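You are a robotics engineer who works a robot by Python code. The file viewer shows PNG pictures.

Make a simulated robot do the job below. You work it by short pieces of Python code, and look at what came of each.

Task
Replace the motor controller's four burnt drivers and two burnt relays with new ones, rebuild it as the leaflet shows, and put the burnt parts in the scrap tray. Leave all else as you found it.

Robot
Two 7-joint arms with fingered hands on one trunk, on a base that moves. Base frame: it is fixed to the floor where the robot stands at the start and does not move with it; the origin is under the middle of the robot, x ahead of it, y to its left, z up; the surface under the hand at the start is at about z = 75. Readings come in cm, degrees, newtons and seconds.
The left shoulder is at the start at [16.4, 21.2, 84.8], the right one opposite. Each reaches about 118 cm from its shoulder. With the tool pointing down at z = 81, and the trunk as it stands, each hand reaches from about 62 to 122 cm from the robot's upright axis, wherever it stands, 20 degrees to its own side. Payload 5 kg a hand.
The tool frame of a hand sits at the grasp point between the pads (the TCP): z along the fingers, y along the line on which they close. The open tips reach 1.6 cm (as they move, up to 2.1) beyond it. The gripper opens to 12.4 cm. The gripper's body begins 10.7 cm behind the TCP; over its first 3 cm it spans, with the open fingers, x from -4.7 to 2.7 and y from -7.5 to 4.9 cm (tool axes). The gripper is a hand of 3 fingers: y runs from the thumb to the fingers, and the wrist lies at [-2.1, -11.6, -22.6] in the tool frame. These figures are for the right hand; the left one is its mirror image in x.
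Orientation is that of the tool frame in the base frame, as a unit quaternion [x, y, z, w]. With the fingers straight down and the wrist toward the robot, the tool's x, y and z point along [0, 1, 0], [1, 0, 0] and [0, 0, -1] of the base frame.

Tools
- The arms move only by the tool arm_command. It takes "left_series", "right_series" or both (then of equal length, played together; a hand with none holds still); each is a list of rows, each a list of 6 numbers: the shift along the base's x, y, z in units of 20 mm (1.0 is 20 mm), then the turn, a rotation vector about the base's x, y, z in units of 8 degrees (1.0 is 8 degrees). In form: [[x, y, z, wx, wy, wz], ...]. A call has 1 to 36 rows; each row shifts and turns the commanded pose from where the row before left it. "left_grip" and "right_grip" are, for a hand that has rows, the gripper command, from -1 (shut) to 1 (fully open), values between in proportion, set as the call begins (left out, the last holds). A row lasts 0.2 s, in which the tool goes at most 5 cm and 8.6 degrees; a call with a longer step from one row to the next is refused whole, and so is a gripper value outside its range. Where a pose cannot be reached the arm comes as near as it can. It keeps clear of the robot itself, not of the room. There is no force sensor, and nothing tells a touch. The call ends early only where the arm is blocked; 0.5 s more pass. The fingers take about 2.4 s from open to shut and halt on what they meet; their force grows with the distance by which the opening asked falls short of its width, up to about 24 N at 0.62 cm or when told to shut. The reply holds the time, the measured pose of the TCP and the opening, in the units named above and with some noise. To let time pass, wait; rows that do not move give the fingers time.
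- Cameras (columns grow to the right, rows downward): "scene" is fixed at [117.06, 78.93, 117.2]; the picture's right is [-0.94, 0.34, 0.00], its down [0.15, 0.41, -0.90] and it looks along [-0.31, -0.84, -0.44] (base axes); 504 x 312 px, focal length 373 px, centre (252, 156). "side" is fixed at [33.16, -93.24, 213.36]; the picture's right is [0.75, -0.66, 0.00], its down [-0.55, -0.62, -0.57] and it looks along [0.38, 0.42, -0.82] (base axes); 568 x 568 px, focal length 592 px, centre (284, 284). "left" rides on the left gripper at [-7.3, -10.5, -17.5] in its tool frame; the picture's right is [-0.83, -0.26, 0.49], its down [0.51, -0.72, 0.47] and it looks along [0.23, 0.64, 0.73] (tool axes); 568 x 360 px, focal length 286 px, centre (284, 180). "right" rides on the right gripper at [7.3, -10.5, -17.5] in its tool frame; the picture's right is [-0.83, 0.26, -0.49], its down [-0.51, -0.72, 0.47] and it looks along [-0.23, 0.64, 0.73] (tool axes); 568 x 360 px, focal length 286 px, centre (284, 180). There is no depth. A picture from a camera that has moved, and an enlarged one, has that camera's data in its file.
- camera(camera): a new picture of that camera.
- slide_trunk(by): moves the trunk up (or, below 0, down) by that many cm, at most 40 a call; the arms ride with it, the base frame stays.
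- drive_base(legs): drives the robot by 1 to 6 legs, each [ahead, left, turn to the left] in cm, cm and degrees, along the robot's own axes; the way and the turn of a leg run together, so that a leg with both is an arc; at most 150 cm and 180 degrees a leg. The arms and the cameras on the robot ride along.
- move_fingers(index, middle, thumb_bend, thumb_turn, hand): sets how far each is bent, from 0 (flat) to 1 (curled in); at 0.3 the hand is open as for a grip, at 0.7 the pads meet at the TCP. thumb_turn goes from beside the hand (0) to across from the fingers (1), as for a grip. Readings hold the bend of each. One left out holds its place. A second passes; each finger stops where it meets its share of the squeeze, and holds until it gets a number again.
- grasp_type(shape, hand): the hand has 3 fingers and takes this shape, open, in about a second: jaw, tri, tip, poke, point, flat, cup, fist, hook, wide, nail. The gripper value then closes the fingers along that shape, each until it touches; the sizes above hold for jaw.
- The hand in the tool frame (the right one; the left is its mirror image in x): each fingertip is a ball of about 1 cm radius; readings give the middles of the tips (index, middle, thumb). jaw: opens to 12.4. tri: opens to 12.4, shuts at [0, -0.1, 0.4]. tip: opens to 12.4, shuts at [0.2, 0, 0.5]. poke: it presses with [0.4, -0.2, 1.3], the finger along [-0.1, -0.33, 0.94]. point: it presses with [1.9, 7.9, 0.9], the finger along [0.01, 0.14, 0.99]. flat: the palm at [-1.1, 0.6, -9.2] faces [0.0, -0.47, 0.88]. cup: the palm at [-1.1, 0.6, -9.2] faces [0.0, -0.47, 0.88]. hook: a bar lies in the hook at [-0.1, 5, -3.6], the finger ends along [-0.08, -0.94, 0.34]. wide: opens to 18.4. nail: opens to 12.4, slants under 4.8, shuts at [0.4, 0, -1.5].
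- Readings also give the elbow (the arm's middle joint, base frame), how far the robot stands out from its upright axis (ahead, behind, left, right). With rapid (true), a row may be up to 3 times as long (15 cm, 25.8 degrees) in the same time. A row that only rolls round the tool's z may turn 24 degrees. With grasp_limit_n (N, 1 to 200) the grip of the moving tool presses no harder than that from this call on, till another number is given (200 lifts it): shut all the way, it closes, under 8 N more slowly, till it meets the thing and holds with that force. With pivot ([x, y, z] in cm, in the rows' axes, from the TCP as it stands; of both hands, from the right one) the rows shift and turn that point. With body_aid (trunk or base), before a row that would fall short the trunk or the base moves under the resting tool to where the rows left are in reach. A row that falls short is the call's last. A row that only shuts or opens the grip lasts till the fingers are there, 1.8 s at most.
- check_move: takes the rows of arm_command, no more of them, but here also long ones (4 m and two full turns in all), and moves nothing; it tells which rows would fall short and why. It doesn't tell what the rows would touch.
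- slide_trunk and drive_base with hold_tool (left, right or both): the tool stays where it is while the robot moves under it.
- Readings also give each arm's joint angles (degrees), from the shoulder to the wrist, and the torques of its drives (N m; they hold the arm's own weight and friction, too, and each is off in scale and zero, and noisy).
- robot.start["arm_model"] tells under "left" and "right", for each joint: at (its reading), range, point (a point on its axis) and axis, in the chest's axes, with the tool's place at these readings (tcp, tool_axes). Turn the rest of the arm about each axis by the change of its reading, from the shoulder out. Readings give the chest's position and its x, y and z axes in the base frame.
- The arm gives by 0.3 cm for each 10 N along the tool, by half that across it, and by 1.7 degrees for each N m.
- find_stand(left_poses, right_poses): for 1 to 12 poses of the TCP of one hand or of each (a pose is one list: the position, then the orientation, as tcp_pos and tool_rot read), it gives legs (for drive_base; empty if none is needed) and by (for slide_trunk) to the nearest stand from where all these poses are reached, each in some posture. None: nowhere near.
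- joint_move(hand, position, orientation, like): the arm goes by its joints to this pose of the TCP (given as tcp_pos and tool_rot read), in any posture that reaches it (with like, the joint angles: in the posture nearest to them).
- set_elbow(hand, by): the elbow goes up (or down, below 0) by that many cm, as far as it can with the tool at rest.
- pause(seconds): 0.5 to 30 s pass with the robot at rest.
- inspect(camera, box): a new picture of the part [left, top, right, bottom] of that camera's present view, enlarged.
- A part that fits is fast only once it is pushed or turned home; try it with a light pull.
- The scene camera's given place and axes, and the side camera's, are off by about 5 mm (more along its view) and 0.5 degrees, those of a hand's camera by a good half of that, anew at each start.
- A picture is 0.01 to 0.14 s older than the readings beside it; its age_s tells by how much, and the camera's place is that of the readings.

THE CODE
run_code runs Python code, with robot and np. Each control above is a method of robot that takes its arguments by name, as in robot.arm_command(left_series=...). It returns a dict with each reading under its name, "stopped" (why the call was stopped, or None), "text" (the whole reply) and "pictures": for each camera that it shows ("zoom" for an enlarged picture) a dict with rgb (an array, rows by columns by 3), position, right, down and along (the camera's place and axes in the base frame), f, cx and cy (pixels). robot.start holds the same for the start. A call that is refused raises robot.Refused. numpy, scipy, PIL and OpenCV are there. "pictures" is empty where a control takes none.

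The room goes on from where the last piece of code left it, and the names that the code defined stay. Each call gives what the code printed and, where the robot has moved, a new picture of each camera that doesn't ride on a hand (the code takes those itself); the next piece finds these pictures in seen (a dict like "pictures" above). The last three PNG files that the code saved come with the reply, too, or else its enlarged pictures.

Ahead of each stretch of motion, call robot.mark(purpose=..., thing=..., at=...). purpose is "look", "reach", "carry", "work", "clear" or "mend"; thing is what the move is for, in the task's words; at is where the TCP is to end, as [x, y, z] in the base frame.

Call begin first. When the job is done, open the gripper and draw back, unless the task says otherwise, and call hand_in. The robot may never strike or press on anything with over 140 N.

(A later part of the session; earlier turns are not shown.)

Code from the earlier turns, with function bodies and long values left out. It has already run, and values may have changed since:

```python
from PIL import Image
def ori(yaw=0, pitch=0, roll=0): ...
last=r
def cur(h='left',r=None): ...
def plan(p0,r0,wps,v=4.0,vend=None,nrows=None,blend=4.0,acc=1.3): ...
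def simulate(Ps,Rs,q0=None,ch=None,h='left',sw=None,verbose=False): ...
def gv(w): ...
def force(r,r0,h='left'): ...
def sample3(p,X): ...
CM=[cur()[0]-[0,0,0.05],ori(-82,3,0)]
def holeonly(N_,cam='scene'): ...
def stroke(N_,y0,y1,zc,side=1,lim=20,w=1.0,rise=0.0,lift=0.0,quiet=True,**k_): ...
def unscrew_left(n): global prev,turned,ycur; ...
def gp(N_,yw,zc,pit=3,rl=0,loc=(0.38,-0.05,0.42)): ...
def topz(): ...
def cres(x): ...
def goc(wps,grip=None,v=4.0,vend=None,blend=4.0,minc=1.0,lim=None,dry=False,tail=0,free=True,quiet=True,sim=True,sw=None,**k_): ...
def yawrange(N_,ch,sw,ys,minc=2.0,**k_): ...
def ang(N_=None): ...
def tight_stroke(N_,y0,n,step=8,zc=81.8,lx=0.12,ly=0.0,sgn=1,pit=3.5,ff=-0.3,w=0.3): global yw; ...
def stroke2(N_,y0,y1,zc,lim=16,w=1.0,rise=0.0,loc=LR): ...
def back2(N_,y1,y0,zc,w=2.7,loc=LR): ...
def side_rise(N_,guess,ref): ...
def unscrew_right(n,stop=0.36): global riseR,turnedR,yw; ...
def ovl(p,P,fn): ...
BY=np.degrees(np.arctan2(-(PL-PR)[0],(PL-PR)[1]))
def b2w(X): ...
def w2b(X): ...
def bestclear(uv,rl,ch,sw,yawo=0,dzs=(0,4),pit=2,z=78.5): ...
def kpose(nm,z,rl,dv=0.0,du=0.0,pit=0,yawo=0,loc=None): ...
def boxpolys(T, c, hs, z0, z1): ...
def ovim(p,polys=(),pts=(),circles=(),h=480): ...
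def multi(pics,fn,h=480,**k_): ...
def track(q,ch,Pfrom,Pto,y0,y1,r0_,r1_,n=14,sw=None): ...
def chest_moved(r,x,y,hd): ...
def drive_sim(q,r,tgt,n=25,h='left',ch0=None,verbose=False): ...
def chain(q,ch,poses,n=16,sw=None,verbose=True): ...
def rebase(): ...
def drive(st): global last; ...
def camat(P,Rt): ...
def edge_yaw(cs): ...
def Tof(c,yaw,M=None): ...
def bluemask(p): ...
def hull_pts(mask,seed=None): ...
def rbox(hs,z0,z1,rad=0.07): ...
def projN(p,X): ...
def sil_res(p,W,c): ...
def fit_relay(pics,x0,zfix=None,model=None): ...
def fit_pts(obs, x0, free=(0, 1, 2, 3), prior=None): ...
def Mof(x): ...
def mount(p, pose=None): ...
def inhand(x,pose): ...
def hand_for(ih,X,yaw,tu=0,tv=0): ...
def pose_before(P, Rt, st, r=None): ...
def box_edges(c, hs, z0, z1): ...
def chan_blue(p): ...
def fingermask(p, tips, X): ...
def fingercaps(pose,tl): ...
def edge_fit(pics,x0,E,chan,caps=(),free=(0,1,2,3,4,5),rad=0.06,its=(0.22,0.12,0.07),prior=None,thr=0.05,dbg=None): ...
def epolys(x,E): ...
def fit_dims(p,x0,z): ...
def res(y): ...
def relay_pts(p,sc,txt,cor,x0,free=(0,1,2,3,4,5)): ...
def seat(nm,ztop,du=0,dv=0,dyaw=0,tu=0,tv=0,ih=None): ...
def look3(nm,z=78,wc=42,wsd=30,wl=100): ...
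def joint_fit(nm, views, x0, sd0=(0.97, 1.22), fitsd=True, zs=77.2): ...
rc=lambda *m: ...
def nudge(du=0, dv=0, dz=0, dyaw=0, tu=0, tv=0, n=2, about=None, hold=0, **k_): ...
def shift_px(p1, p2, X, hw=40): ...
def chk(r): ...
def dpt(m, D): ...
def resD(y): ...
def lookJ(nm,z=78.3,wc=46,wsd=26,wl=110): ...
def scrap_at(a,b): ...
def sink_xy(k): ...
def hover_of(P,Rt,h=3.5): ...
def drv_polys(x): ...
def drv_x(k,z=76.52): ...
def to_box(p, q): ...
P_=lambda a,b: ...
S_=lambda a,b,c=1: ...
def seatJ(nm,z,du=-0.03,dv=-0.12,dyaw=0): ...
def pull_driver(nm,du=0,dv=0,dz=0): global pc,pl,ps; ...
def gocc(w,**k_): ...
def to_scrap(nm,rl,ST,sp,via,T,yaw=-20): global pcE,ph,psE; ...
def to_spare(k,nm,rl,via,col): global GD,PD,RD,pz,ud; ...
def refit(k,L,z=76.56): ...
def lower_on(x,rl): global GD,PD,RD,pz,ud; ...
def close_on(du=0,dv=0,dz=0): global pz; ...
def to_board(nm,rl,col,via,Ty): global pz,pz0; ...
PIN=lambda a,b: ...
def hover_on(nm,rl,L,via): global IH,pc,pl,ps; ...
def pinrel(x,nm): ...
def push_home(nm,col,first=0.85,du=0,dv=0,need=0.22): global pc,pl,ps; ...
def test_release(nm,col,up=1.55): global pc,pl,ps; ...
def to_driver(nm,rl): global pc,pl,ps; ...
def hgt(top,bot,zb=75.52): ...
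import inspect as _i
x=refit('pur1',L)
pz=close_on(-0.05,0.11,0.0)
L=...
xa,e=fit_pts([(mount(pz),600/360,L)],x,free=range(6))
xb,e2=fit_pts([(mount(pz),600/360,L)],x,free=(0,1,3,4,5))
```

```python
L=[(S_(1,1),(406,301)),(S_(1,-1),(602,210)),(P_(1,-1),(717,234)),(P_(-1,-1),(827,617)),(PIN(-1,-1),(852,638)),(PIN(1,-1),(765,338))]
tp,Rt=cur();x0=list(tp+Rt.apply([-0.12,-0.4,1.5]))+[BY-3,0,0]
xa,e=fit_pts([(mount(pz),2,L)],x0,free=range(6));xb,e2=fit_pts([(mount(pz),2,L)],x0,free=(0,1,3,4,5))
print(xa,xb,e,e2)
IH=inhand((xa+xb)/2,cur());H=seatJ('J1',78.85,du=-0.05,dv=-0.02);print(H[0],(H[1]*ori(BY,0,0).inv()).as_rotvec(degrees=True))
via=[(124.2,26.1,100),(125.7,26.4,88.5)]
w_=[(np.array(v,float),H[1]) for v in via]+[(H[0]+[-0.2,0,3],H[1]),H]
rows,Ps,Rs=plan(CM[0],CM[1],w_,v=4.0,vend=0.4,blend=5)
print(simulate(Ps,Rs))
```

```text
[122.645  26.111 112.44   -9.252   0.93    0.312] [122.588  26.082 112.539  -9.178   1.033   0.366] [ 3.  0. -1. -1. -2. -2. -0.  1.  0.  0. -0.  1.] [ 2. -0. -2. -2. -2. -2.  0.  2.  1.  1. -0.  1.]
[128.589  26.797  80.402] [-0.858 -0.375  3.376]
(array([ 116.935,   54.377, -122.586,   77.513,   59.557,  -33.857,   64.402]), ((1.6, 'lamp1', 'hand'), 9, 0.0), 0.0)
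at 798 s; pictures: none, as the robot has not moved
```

```python
w_=[(np.array(v,float),H[1]) for v in [(124.2,26.1,100),(125.6,26.4,88.5)]]+[(H[0]+[-0.75,0,3],H[1]),H]
r=gocc(w_,blend=5,vend=0.4)
pl,pc,ps=lookJ('J1',78.0)
multi([pl],'a.png',h=720);multi([pc,ps],'b.png',h=700)
```

```text
plan 12 rows; min clearance ((2.0, 'lamp1', 'hand'), 9, 0.0) ik err 0.0 q end [ 117.   54. -123.   78.   60.  -34.   64.]
t 800.7 stopped None | tcp [128.78  26.83  80.46] yaw -2.3 z [ 0.004 -0.016 -1.   ] | w 1.34 q [117.4, 54.6, -122.4, 77.7, 60.2, -34.1, 63.8] sw 26 [(3.3, 'lamp1', 'hand'), (3.6, 'book', 'fore5')]
   tips [[-0.32, 1.35, 0.49], [1.31, -0.28, -7.08], [-0.03, -1.74, 0.34]] tq [36.56, 0.05, 15.71, -2.39, -0.44, 0.43, 0.22] base [31.65, 6.82, -17.9] chest [36.3, 5.22, 126.32]
   t 800.7 err [0.19 0.03 0.06] [-0.1  0.2 -0. ] w 1.34 stopped None sw 26
at 801 s; pictures: scene, side, a.png, b.png
```

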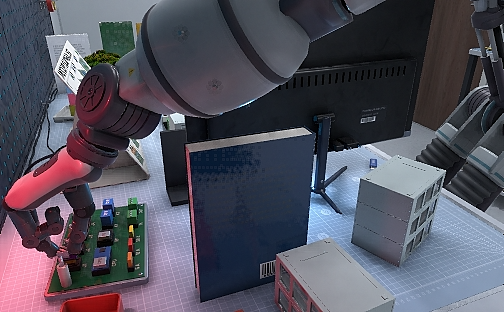

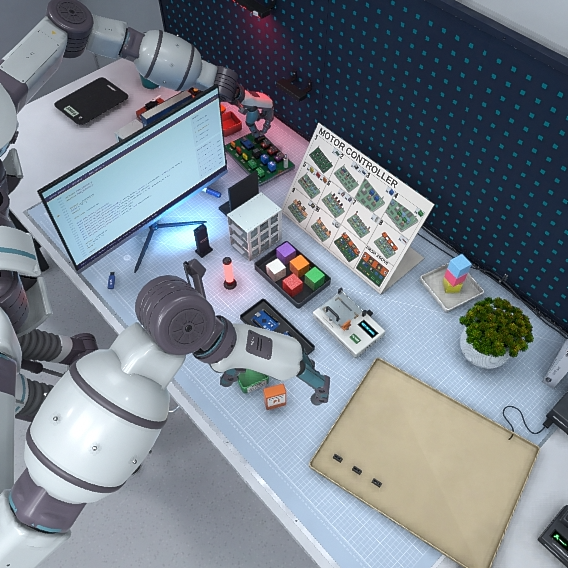

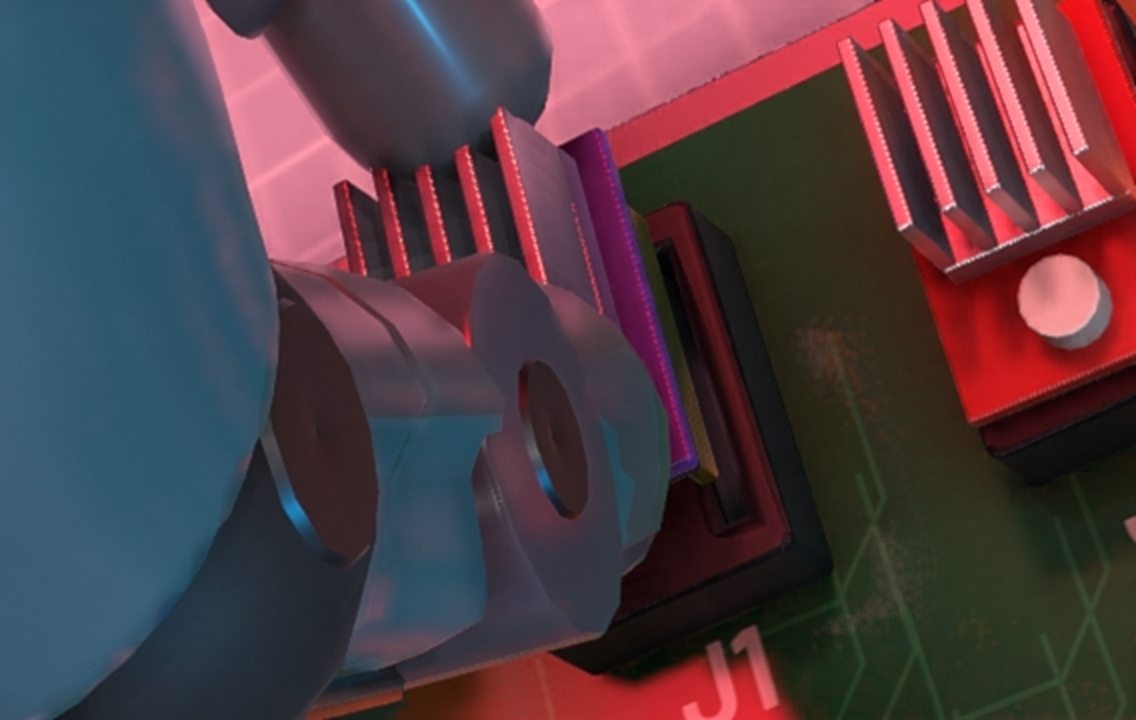

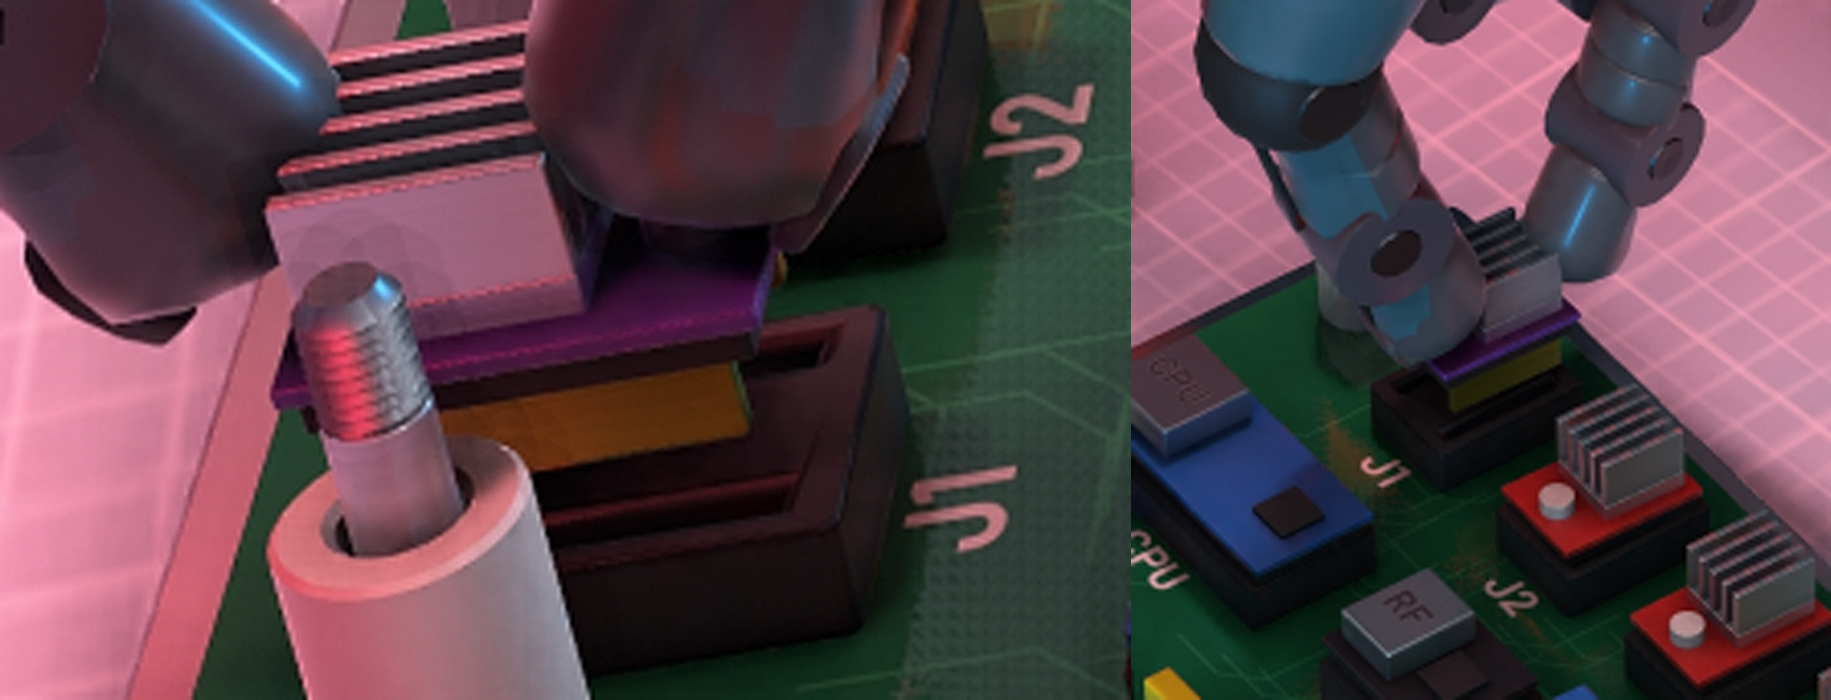

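```python
vs=[(pc,700/312,0,[(('c',-1,-1,77.2),(884,305)),(('c',-1,1,77.2),(838,520)),(('c',-1,1,76.3),(861,630))],
     [(P_(1,1),(272,391)),(P_(-1,1),(763,313)),(S_(1,1),(267,207)),(S_(-1,1),(543,162)),(PIN(-1,1),(749,430))]),
    (ps,700/568,1131,[(('c',-1,1,77.2),(1372,386)),(('c',-1,-1,77.2),(1441,453)),(('c',-1,-1,76.3),(1443,490))],
     [(P_(-1,-1),(1444,378)),(P_(1,-1),(1580,314)),(PIN(-1,-1),(1456,412)),(PIN(1,-1),(1562,364)),(S_(1,-1),(1559,256)),(S_(1,1),(1511,208))]),
    (pl,2,0,[(('c',1,-1,77.2),(688,202)),(('c',-1,-1,77.2),(793,541)),(('c',-1,-1,76.3),(835,571)),(('c',-1,1,76.3),(593,675))],
     [(S_(1,1),(334,185)),(S_(1,-1),(502,107)),(P_(1,-1),(601,128)),(P_(-1,-1),(696,459)),(PIN(-1,-1),(718,478))])]
x,e=joint_fit('J1',vs,np.r_[b2w([0,5.62,78.85]),BY,0,0],sd0=(1.47,1.06));print(e);print(pinrel(x,'J1'))
```

```text
part top [ 0.11 -0.07 78.77] yaw -0.2 tilt u -0.8 v 0.8 sock [1.46 1.06] offs [ 3.  1. -2. -3.  0. 12.] rms 1.5
[ 0. -3. -3.  1.  1.  1.  1.  3. -5.  1.  3. -2.  0. -1.  1.  0.  0.  0. -1. -1. -0.  1.  0.  4.  2. -0.  1. -0. -2.  1. -1. -1.  1. -3.  1. -0. -0. -0. -1.
  0. -2.  0.  1.  1.  3. -1.  4.  1. -1. -1.  0. -0. -1. -0.  0. -0.  0.  0. -0.  0.]
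[array([ 0.1 , -0.09,  0.46]), array([ 0.09, -0.09,  0.48]), array([ 0.1 , -0.09,  0.49]), array([ 0.09, -0.09,  0.51])]
at 801 s; pictures: none, as the robot has not moved
```

```python
r0=last
# the last free move left the commanded pose 0.35*err ahead of where it was; take that off
r=chk(nudge(-0.10-0.06,0.085-0.015,-0.37,0.1,tu=0.6,tv=-0.5,n=2,about=x[:3],quiet=True,free=True))
print(force(r,r0).round(1))
pl,pc,ps=lookJ('J1',78.0)
multi([pl],'a.png',h=720);multi([pc,ps],'b.png',h=700)
```

```text
t 801.4 err [-0.05  0.04  0.01] [ 0.  -0.1 -0. ] w 1.34 stopped None sw 27
[ 1.  -0.5 -2. ]
at 801 s; pictures: scene, side, a.png, b.png
```

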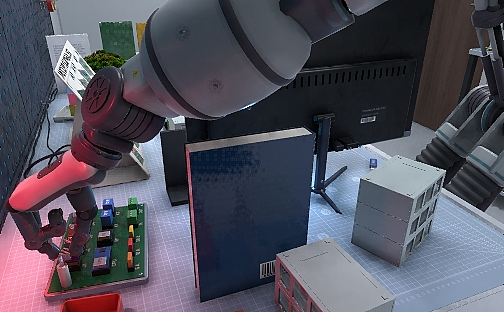

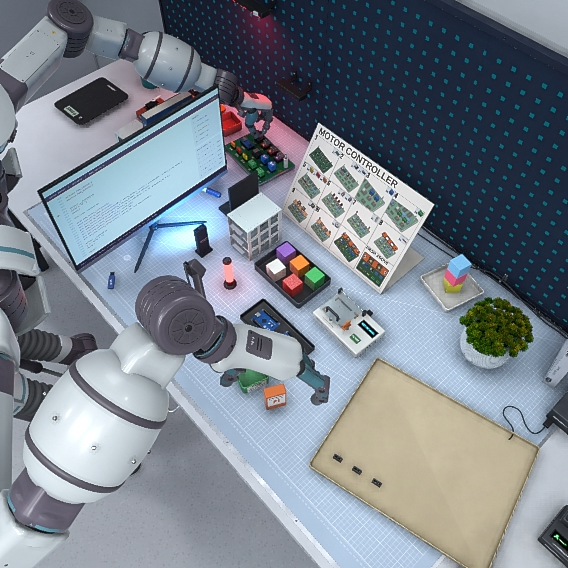

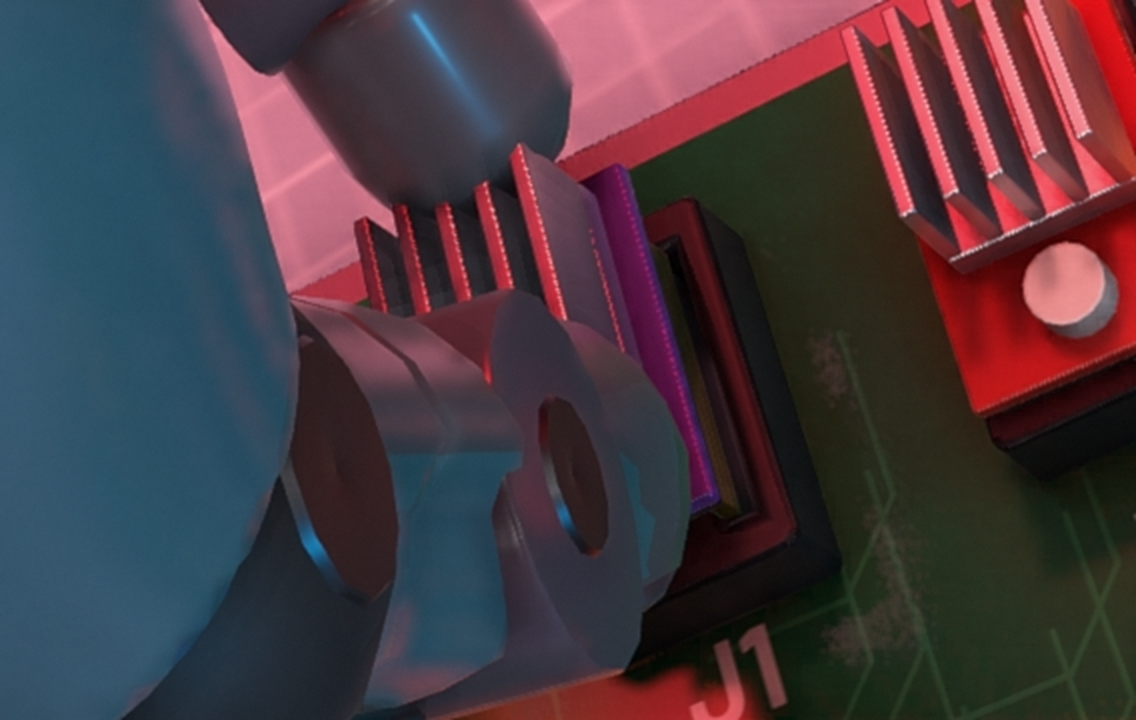

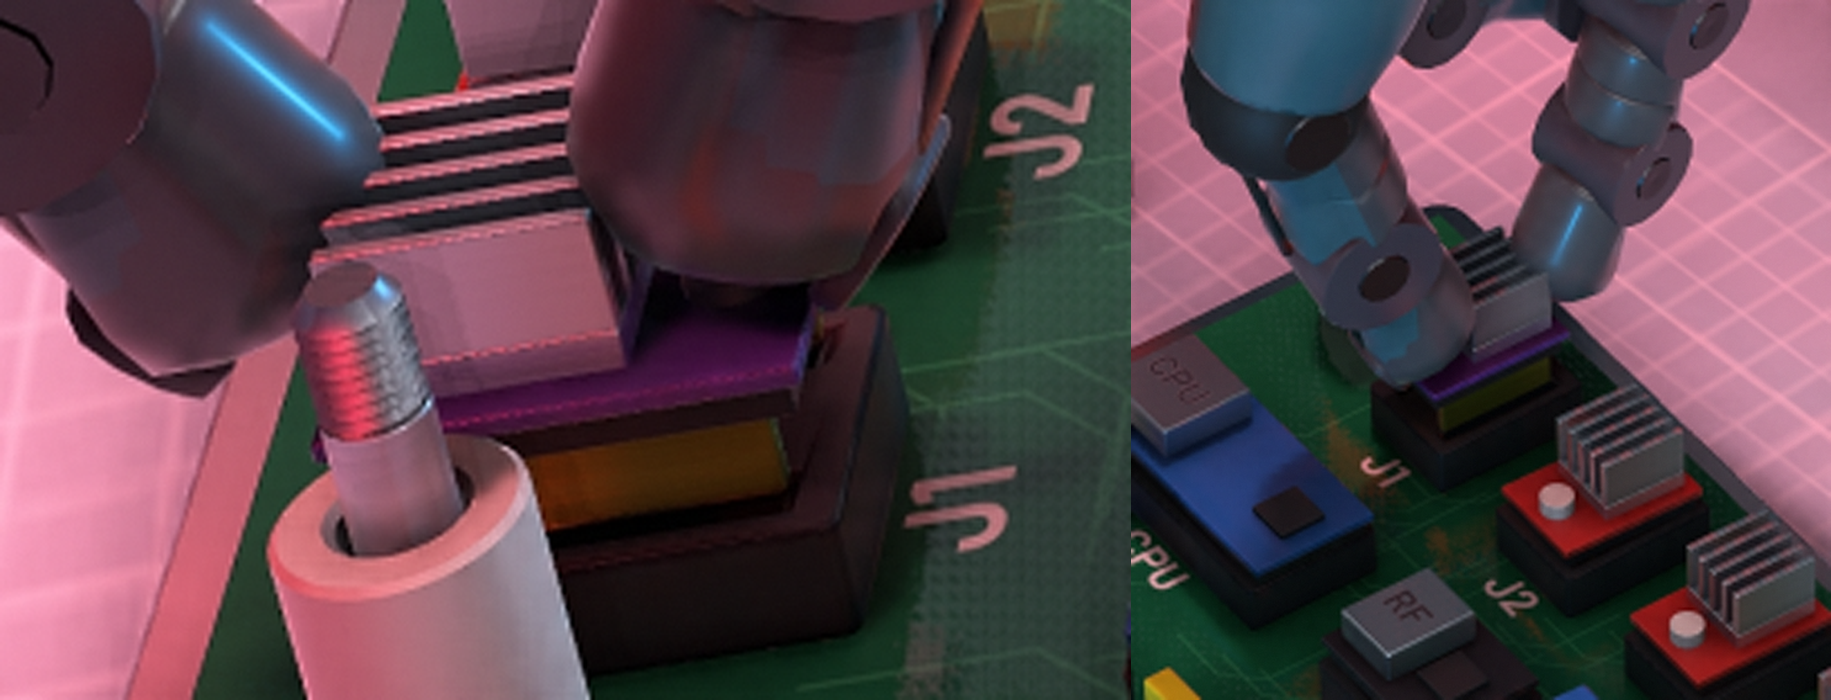

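```python
vs=[(pc,700/312,0,[(('c',-1,-1,77.2),(884,305)),(('c',-1,1,77.2),(838,520)),(('c',-1,1,76.3),(861,630))],
     [(P_(1,1),(311,447)),(P_(-1,1),(804,370)),(S_(1,1),(311,264)),(S_(-1,1),(588,219)),(PIN(-1,1),(790,487))]),
    (ps,700/568,1131,[(('c',-1,1,77.2),(1372,386)),(('c',-1,-1,77.2),(1441,453)),(('c',-1,-1,76.3),(1443,490))],
     [(P_(-1,-1),(1430,396)),(P_(1,-1),(1568,332)),(PIN(-1,-1),(1444,430)),(PIN(1,-1),(1550,382)),(S_(1,-1),(1548,275)),(S_(1,1),(1500,227))]),
    (pl,2,0,[(('c',1,-1,77.2),(694,198)),(('c',-1,-1,77.2),(799,537)),(('c',-1,-1,76.3),(842,568))],
     [(S_(1,1),(355,222)),(S_(1,-1),(522,144)),(P_(1,-1),(622,165)),(P_(-1,-1),(717,496)),(PIN(-1,-1),(739,515))])]
x,e=joint_fit('J1',vs,np.r_[b2w([0,5.62,78.4]),BY,0,0],sd0=(1.47,1.06));pr=np.array(pinrel(x,'J1'));print(pr)
m=pr.mean(0)
assert np.abs(m[:2]).max()<0.11
push_home('J1','purple',0.9,du=float(-m[0]*0.8),dv=float(-m[1]*0.8))
```

```text
part top [-0.08  0.05 78.39] yaw -0.2 tilt u -0.5 v 0.6 sock [1.47 1.04] offs [ 2.  3. -2. -3.  6.  7.] rms 1.6
[[-0.09  0.03  0.09]
 [-0.09  0.03  0.1 ]
 [-0.09  0.04  0.11]
 [-0.09  0.04  0.12]]
   t 802.3 err [-0.08  0.02  0.53] [-0.1 -0.3 -0. ] w 1.23 stopped None sw 27
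[-0.9 -1.4 -8.8] [[-0.32, 1.35, 0.49], [1.31, -0.28, -7.08], [-0.03, -1.74, 0.34]]
went down (array([0.06, 0.21]), 0.81)
at 802 s; pictures: scene, side, a.png, b.png
```

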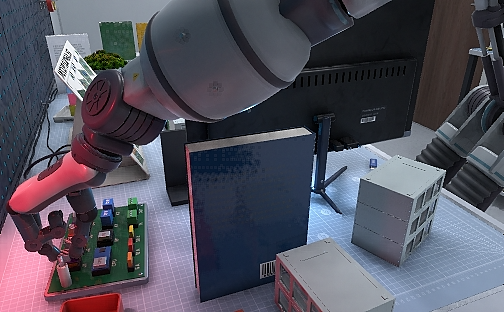

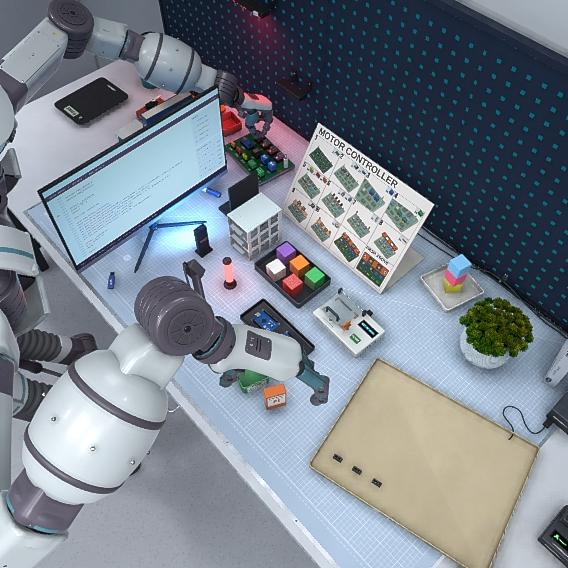

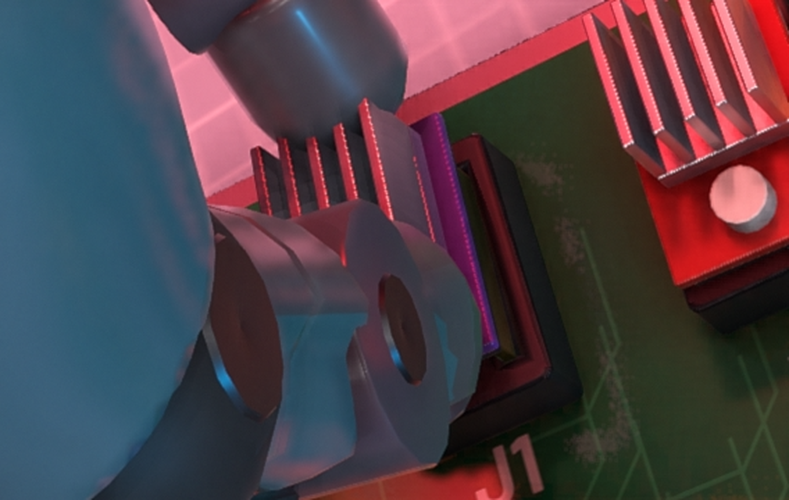

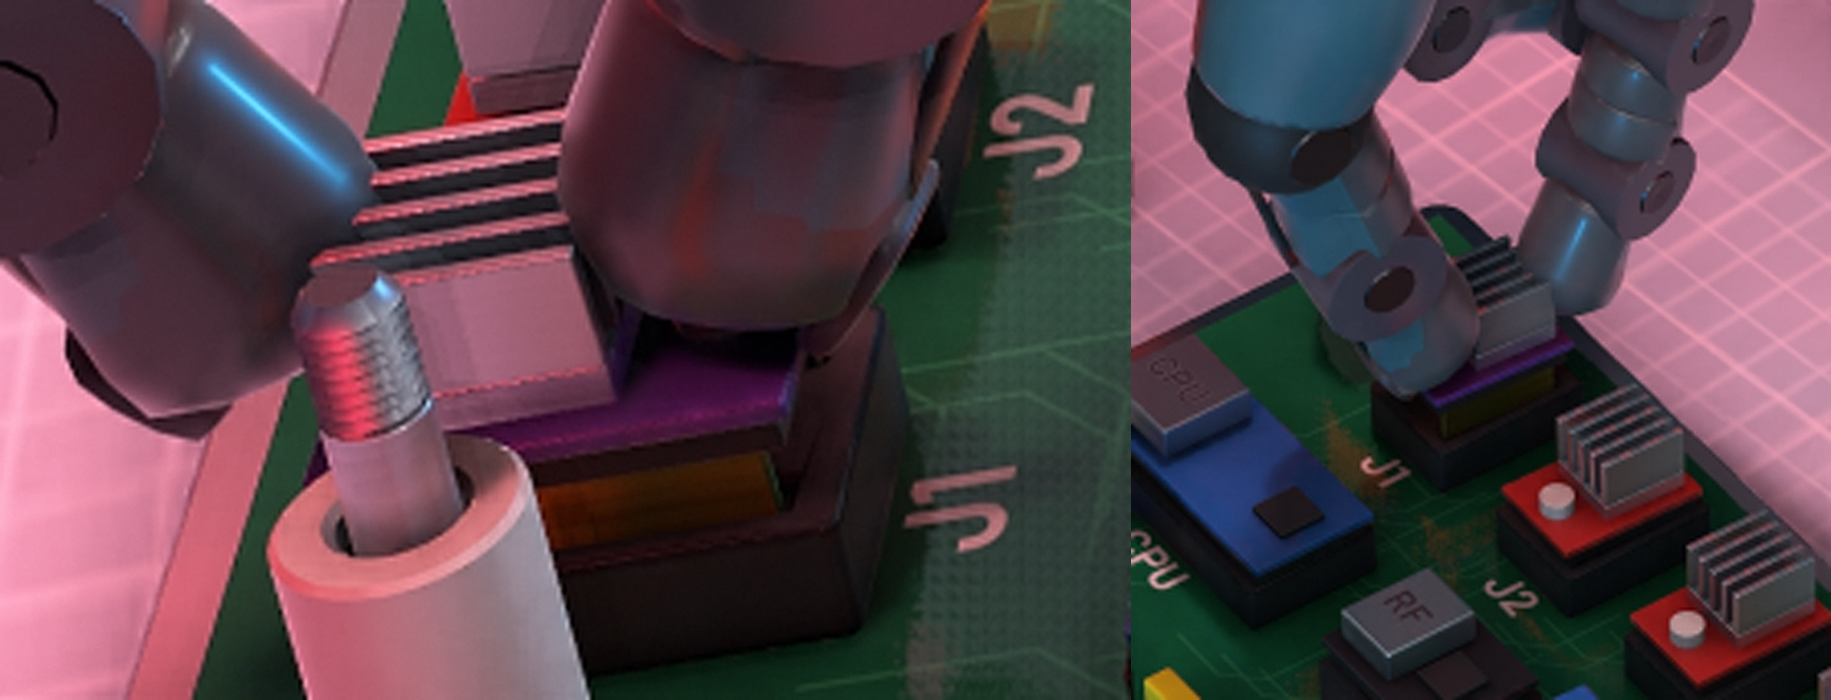

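```python
r=chk(nudge(0,0,-1.25,n=4,quiet=True,grip=gv(0.3),lim=18));print(force(r,r0).round(1),r['left_fingertips'])
pl,pc,ps=lookJ('J1',78.3)
multi([pl],'a.png',h=500);multi([pc,ps],'b.png',h=700)
```

```text
t 803.4 err [ 0.12 -0.11  1.21] [-0.1 -0.3  0.1] w 1.23 stopped None sw 27
[  2.7  -1.9 -21. ] [[-0.33, 1.26, 0.55], [1.31, -0.28, -7.08], [-0.03, -1.74, 0.34]]
at 803 s; pictures: scene, side, a.png, b.png
```

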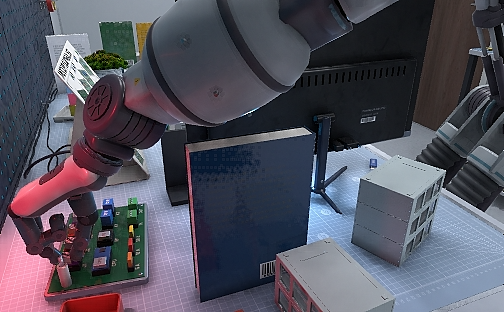

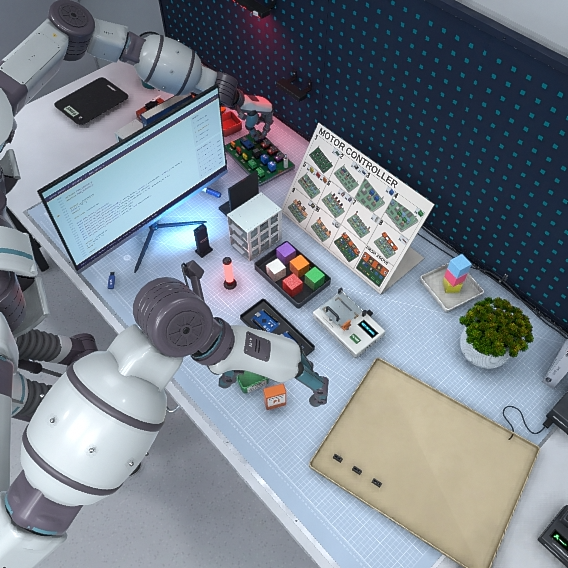

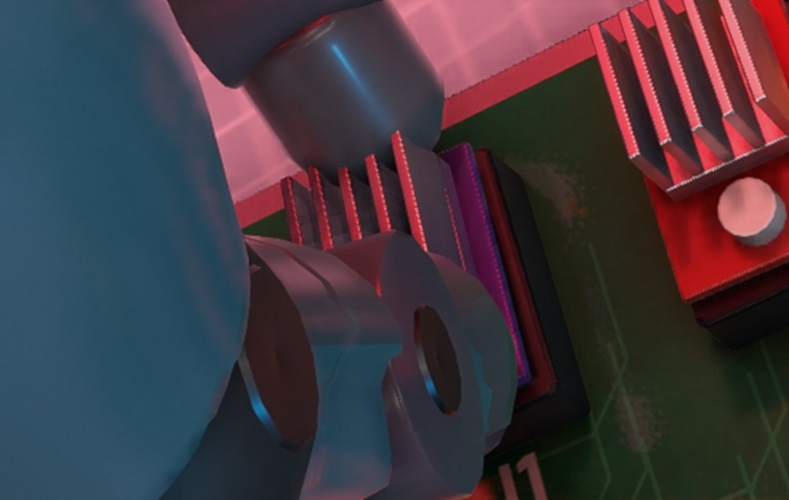

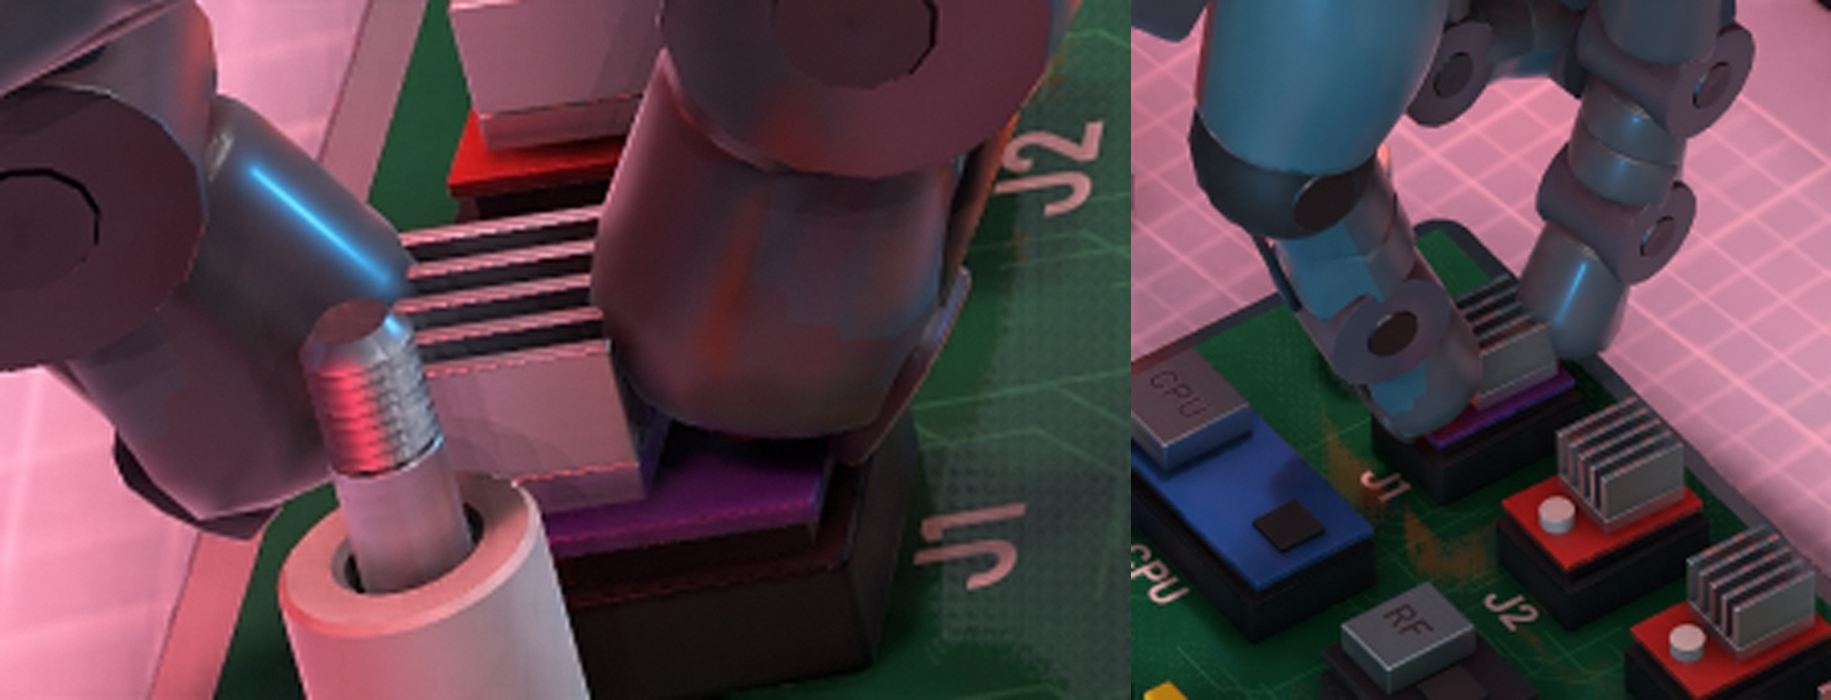

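```python
test_release('J1','purple')
a=robot.inspect(camera='side',box=[280,115,440,295])['pictures']['zoom']
Image.fromarray(a['rgb']).resize((1400,int(1400*a['rgb'].shape[0]/a['rgb'].shape[1])),Image.LANCZOS).save('a.png')
print(a['rgb'].shape)
```

```text
t 804.4 err [ 0.05  0.06 -0.24] [ 0.  -0.3 -0.2] w 1.23 stopped None sw 26
[-1.9  2.3  2.8]
(array([0., 0.]), 0.99)
   t 805.9 err [ 0.02  0.13 -0.04] [ 0.  -0.3 -0.2] w 2.71 stopped None sw 26
(568, 568, 3)
at 806 s; pictures: scene, side, a.png
```

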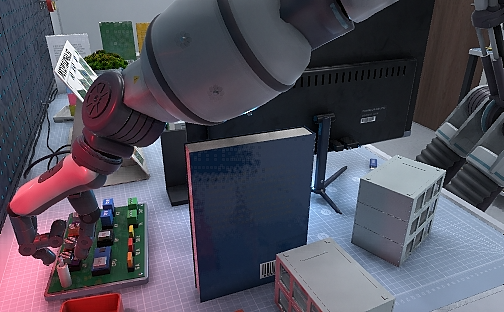

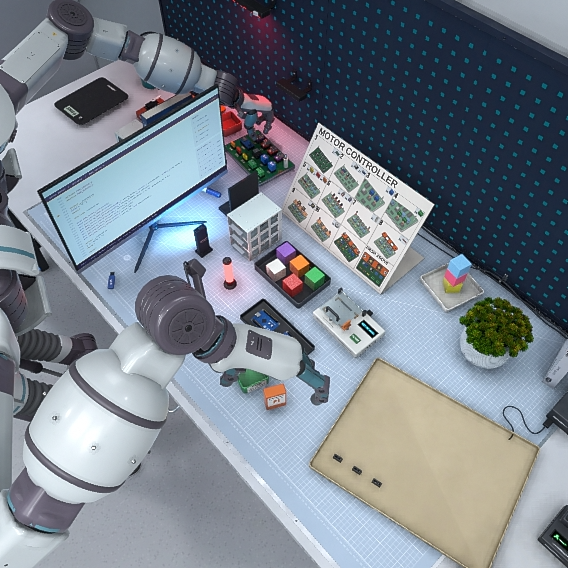

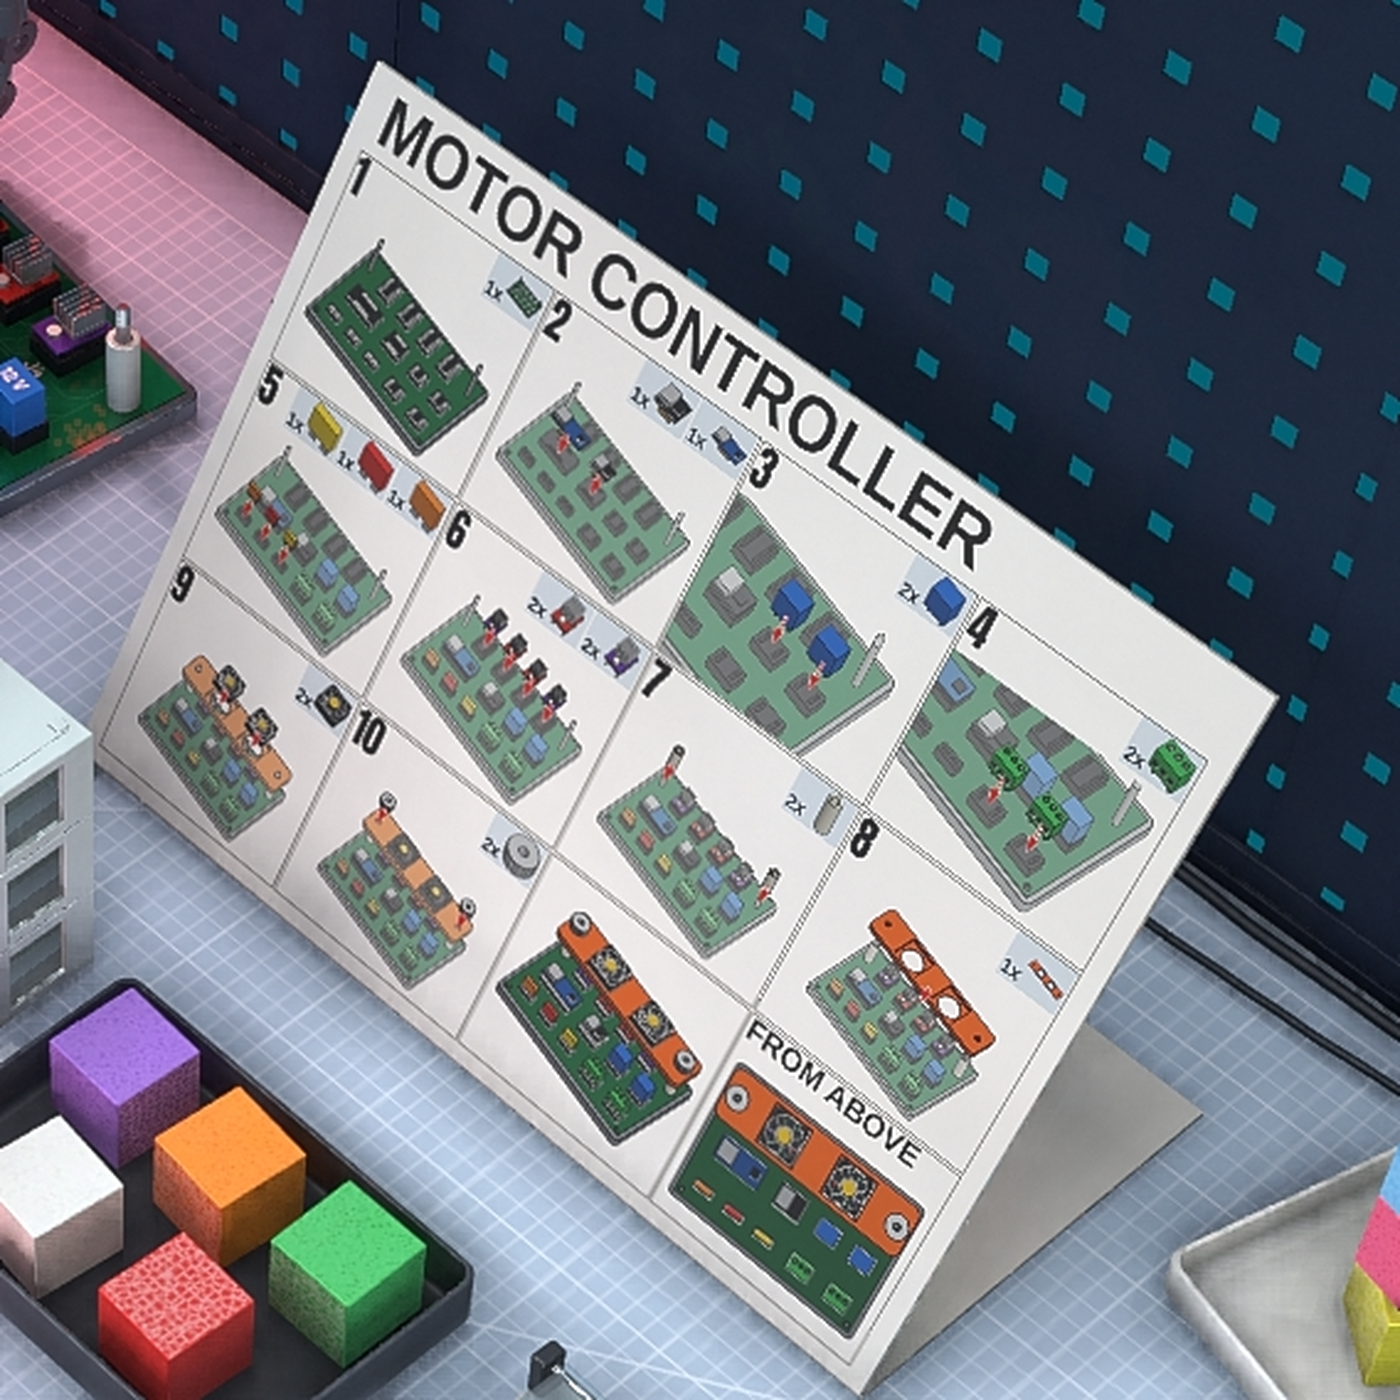

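```python
a=robot.inspect(camera='side',box=[318,178,362,222])['pictures']['zoom']
Image.fromarray(a['rgb']).resize((1000,1000),Image.LANCZOS).save('a.png')
import types
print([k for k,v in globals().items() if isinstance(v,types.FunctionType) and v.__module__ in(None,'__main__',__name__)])
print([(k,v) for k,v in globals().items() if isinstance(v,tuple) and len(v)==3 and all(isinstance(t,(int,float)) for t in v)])
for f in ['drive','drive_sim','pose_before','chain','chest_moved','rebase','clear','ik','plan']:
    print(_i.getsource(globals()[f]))
```

```text
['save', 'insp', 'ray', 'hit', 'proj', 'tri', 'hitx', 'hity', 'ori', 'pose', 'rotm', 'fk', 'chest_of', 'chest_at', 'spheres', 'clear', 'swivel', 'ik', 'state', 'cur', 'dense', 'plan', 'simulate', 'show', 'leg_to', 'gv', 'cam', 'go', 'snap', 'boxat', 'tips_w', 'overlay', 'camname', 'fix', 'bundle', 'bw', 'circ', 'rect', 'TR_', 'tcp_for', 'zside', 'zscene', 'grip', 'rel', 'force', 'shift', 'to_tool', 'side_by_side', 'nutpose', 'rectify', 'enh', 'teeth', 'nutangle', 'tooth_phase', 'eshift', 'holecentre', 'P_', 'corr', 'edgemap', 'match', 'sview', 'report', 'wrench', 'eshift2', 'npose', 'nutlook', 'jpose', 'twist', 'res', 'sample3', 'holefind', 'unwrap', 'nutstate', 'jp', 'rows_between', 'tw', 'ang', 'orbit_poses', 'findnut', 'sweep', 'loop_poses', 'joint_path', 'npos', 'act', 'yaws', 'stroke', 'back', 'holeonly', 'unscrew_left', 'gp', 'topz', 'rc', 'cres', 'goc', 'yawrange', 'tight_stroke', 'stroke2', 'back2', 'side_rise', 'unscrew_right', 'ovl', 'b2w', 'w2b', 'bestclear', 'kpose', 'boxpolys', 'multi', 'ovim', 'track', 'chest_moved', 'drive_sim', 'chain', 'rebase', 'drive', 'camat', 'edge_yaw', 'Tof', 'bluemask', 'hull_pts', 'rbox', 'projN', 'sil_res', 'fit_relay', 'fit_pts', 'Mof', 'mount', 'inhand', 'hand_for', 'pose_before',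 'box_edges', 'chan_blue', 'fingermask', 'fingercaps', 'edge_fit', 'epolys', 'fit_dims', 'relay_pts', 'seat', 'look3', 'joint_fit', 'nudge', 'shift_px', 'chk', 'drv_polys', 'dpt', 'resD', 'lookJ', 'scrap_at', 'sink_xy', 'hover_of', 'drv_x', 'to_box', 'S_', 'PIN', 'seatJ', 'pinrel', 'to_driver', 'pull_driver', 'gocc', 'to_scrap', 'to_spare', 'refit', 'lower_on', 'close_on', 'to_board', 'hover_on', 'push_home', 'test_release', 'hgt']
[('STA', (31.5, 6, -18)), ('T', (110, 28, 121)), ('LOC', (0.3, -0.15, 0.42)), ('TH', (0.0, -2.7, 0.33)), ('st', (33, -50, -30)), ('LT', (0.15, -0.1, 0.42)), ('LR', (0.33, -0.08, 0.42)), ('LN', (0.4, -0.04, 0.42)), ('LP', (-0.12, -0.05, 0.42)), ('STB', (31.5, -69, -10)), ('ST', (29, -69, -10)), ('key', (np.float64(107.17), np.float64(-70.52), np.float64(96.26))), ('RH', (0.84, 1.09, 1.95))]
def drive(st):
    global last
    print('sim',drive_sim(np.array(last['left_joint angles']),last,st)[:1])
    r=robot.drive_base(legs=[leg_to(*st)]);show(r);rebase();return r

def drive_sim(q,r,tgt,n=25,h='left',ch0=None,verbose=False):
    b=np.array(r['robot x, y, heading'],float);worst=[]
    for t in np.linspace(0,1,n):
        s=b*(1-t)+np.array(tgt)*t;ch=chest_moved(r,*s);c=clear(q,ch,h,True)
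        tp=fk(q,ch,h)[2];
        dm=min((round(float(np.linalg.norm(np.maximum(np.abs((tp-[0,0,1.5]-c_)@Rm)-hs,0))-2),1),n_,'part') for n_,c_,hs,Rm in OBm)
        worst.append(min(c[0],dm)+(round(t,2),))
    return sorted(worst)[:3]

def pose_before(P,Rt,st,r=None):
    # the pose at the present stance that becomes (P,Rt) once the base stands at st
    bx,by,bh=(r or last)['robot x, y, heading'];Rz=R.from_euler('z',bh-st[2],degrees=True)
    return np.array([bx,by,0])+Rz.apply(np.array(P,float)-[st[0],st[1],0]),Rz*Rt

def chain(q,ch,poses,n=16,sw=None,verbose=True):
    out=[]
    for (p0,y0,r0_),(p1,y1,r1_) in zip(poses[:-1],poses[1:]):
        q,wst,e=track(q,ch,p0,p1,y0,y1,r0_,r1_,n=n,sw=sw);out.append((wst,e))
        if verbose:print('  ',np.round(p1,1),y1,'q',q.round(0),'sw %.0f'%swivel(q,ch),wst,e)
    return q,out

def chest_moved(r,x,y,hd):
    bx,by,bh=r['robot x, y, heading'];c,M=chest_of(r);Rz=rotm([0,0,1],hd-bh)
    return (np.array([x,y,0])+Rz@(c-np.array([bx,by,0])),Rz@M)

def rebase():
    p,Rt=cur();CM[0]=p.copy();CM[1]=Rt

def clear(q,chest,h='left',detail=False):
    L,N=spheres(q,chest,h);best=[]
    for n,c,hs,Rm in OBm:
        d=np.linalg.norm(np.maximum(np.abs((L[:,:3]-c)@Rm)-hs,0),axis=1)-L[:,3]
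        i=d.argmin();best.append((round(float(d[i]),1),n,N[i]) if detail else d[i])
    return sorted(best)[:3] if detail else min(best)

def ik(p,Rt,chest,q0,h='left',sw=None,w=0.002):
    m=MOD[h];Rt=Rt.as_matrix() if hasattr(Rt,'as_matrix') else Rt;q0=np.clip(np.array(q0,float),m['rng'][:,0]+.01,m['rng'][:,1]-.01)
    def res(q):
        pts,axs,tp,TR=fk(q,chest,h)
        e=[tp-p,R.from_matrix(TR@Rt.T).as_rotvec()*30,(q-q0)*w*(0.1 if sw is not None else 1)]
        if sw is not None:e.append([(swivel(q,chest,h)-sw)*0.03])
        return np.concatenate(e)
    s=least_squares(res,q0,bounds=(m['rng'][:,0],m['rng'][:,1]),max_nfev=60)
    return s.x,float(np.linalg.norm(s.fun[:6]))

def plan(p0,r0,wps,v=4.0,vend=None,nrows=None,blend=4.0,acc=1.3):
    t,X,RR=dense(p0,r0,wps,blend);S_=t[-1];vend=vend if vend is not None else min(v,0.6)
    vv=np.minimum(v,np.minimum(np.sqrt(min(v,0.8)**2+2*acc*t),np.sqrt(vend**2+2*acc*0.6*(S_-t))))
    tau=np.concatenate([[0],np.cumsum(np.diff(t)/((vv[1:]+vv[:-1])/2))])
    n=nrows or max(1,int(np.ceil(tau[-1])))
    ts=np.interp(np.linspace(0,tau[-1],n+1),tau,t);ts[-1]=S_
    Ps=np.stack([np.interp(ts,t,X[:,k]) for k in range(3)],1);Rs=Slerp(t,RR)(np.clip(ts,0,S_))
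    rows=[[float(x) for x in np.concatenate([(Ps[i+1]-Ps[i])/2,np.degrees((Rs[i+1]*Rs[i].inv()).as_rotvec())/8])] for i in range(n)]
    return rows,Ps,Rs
at 806 s; pictures: a.png
```

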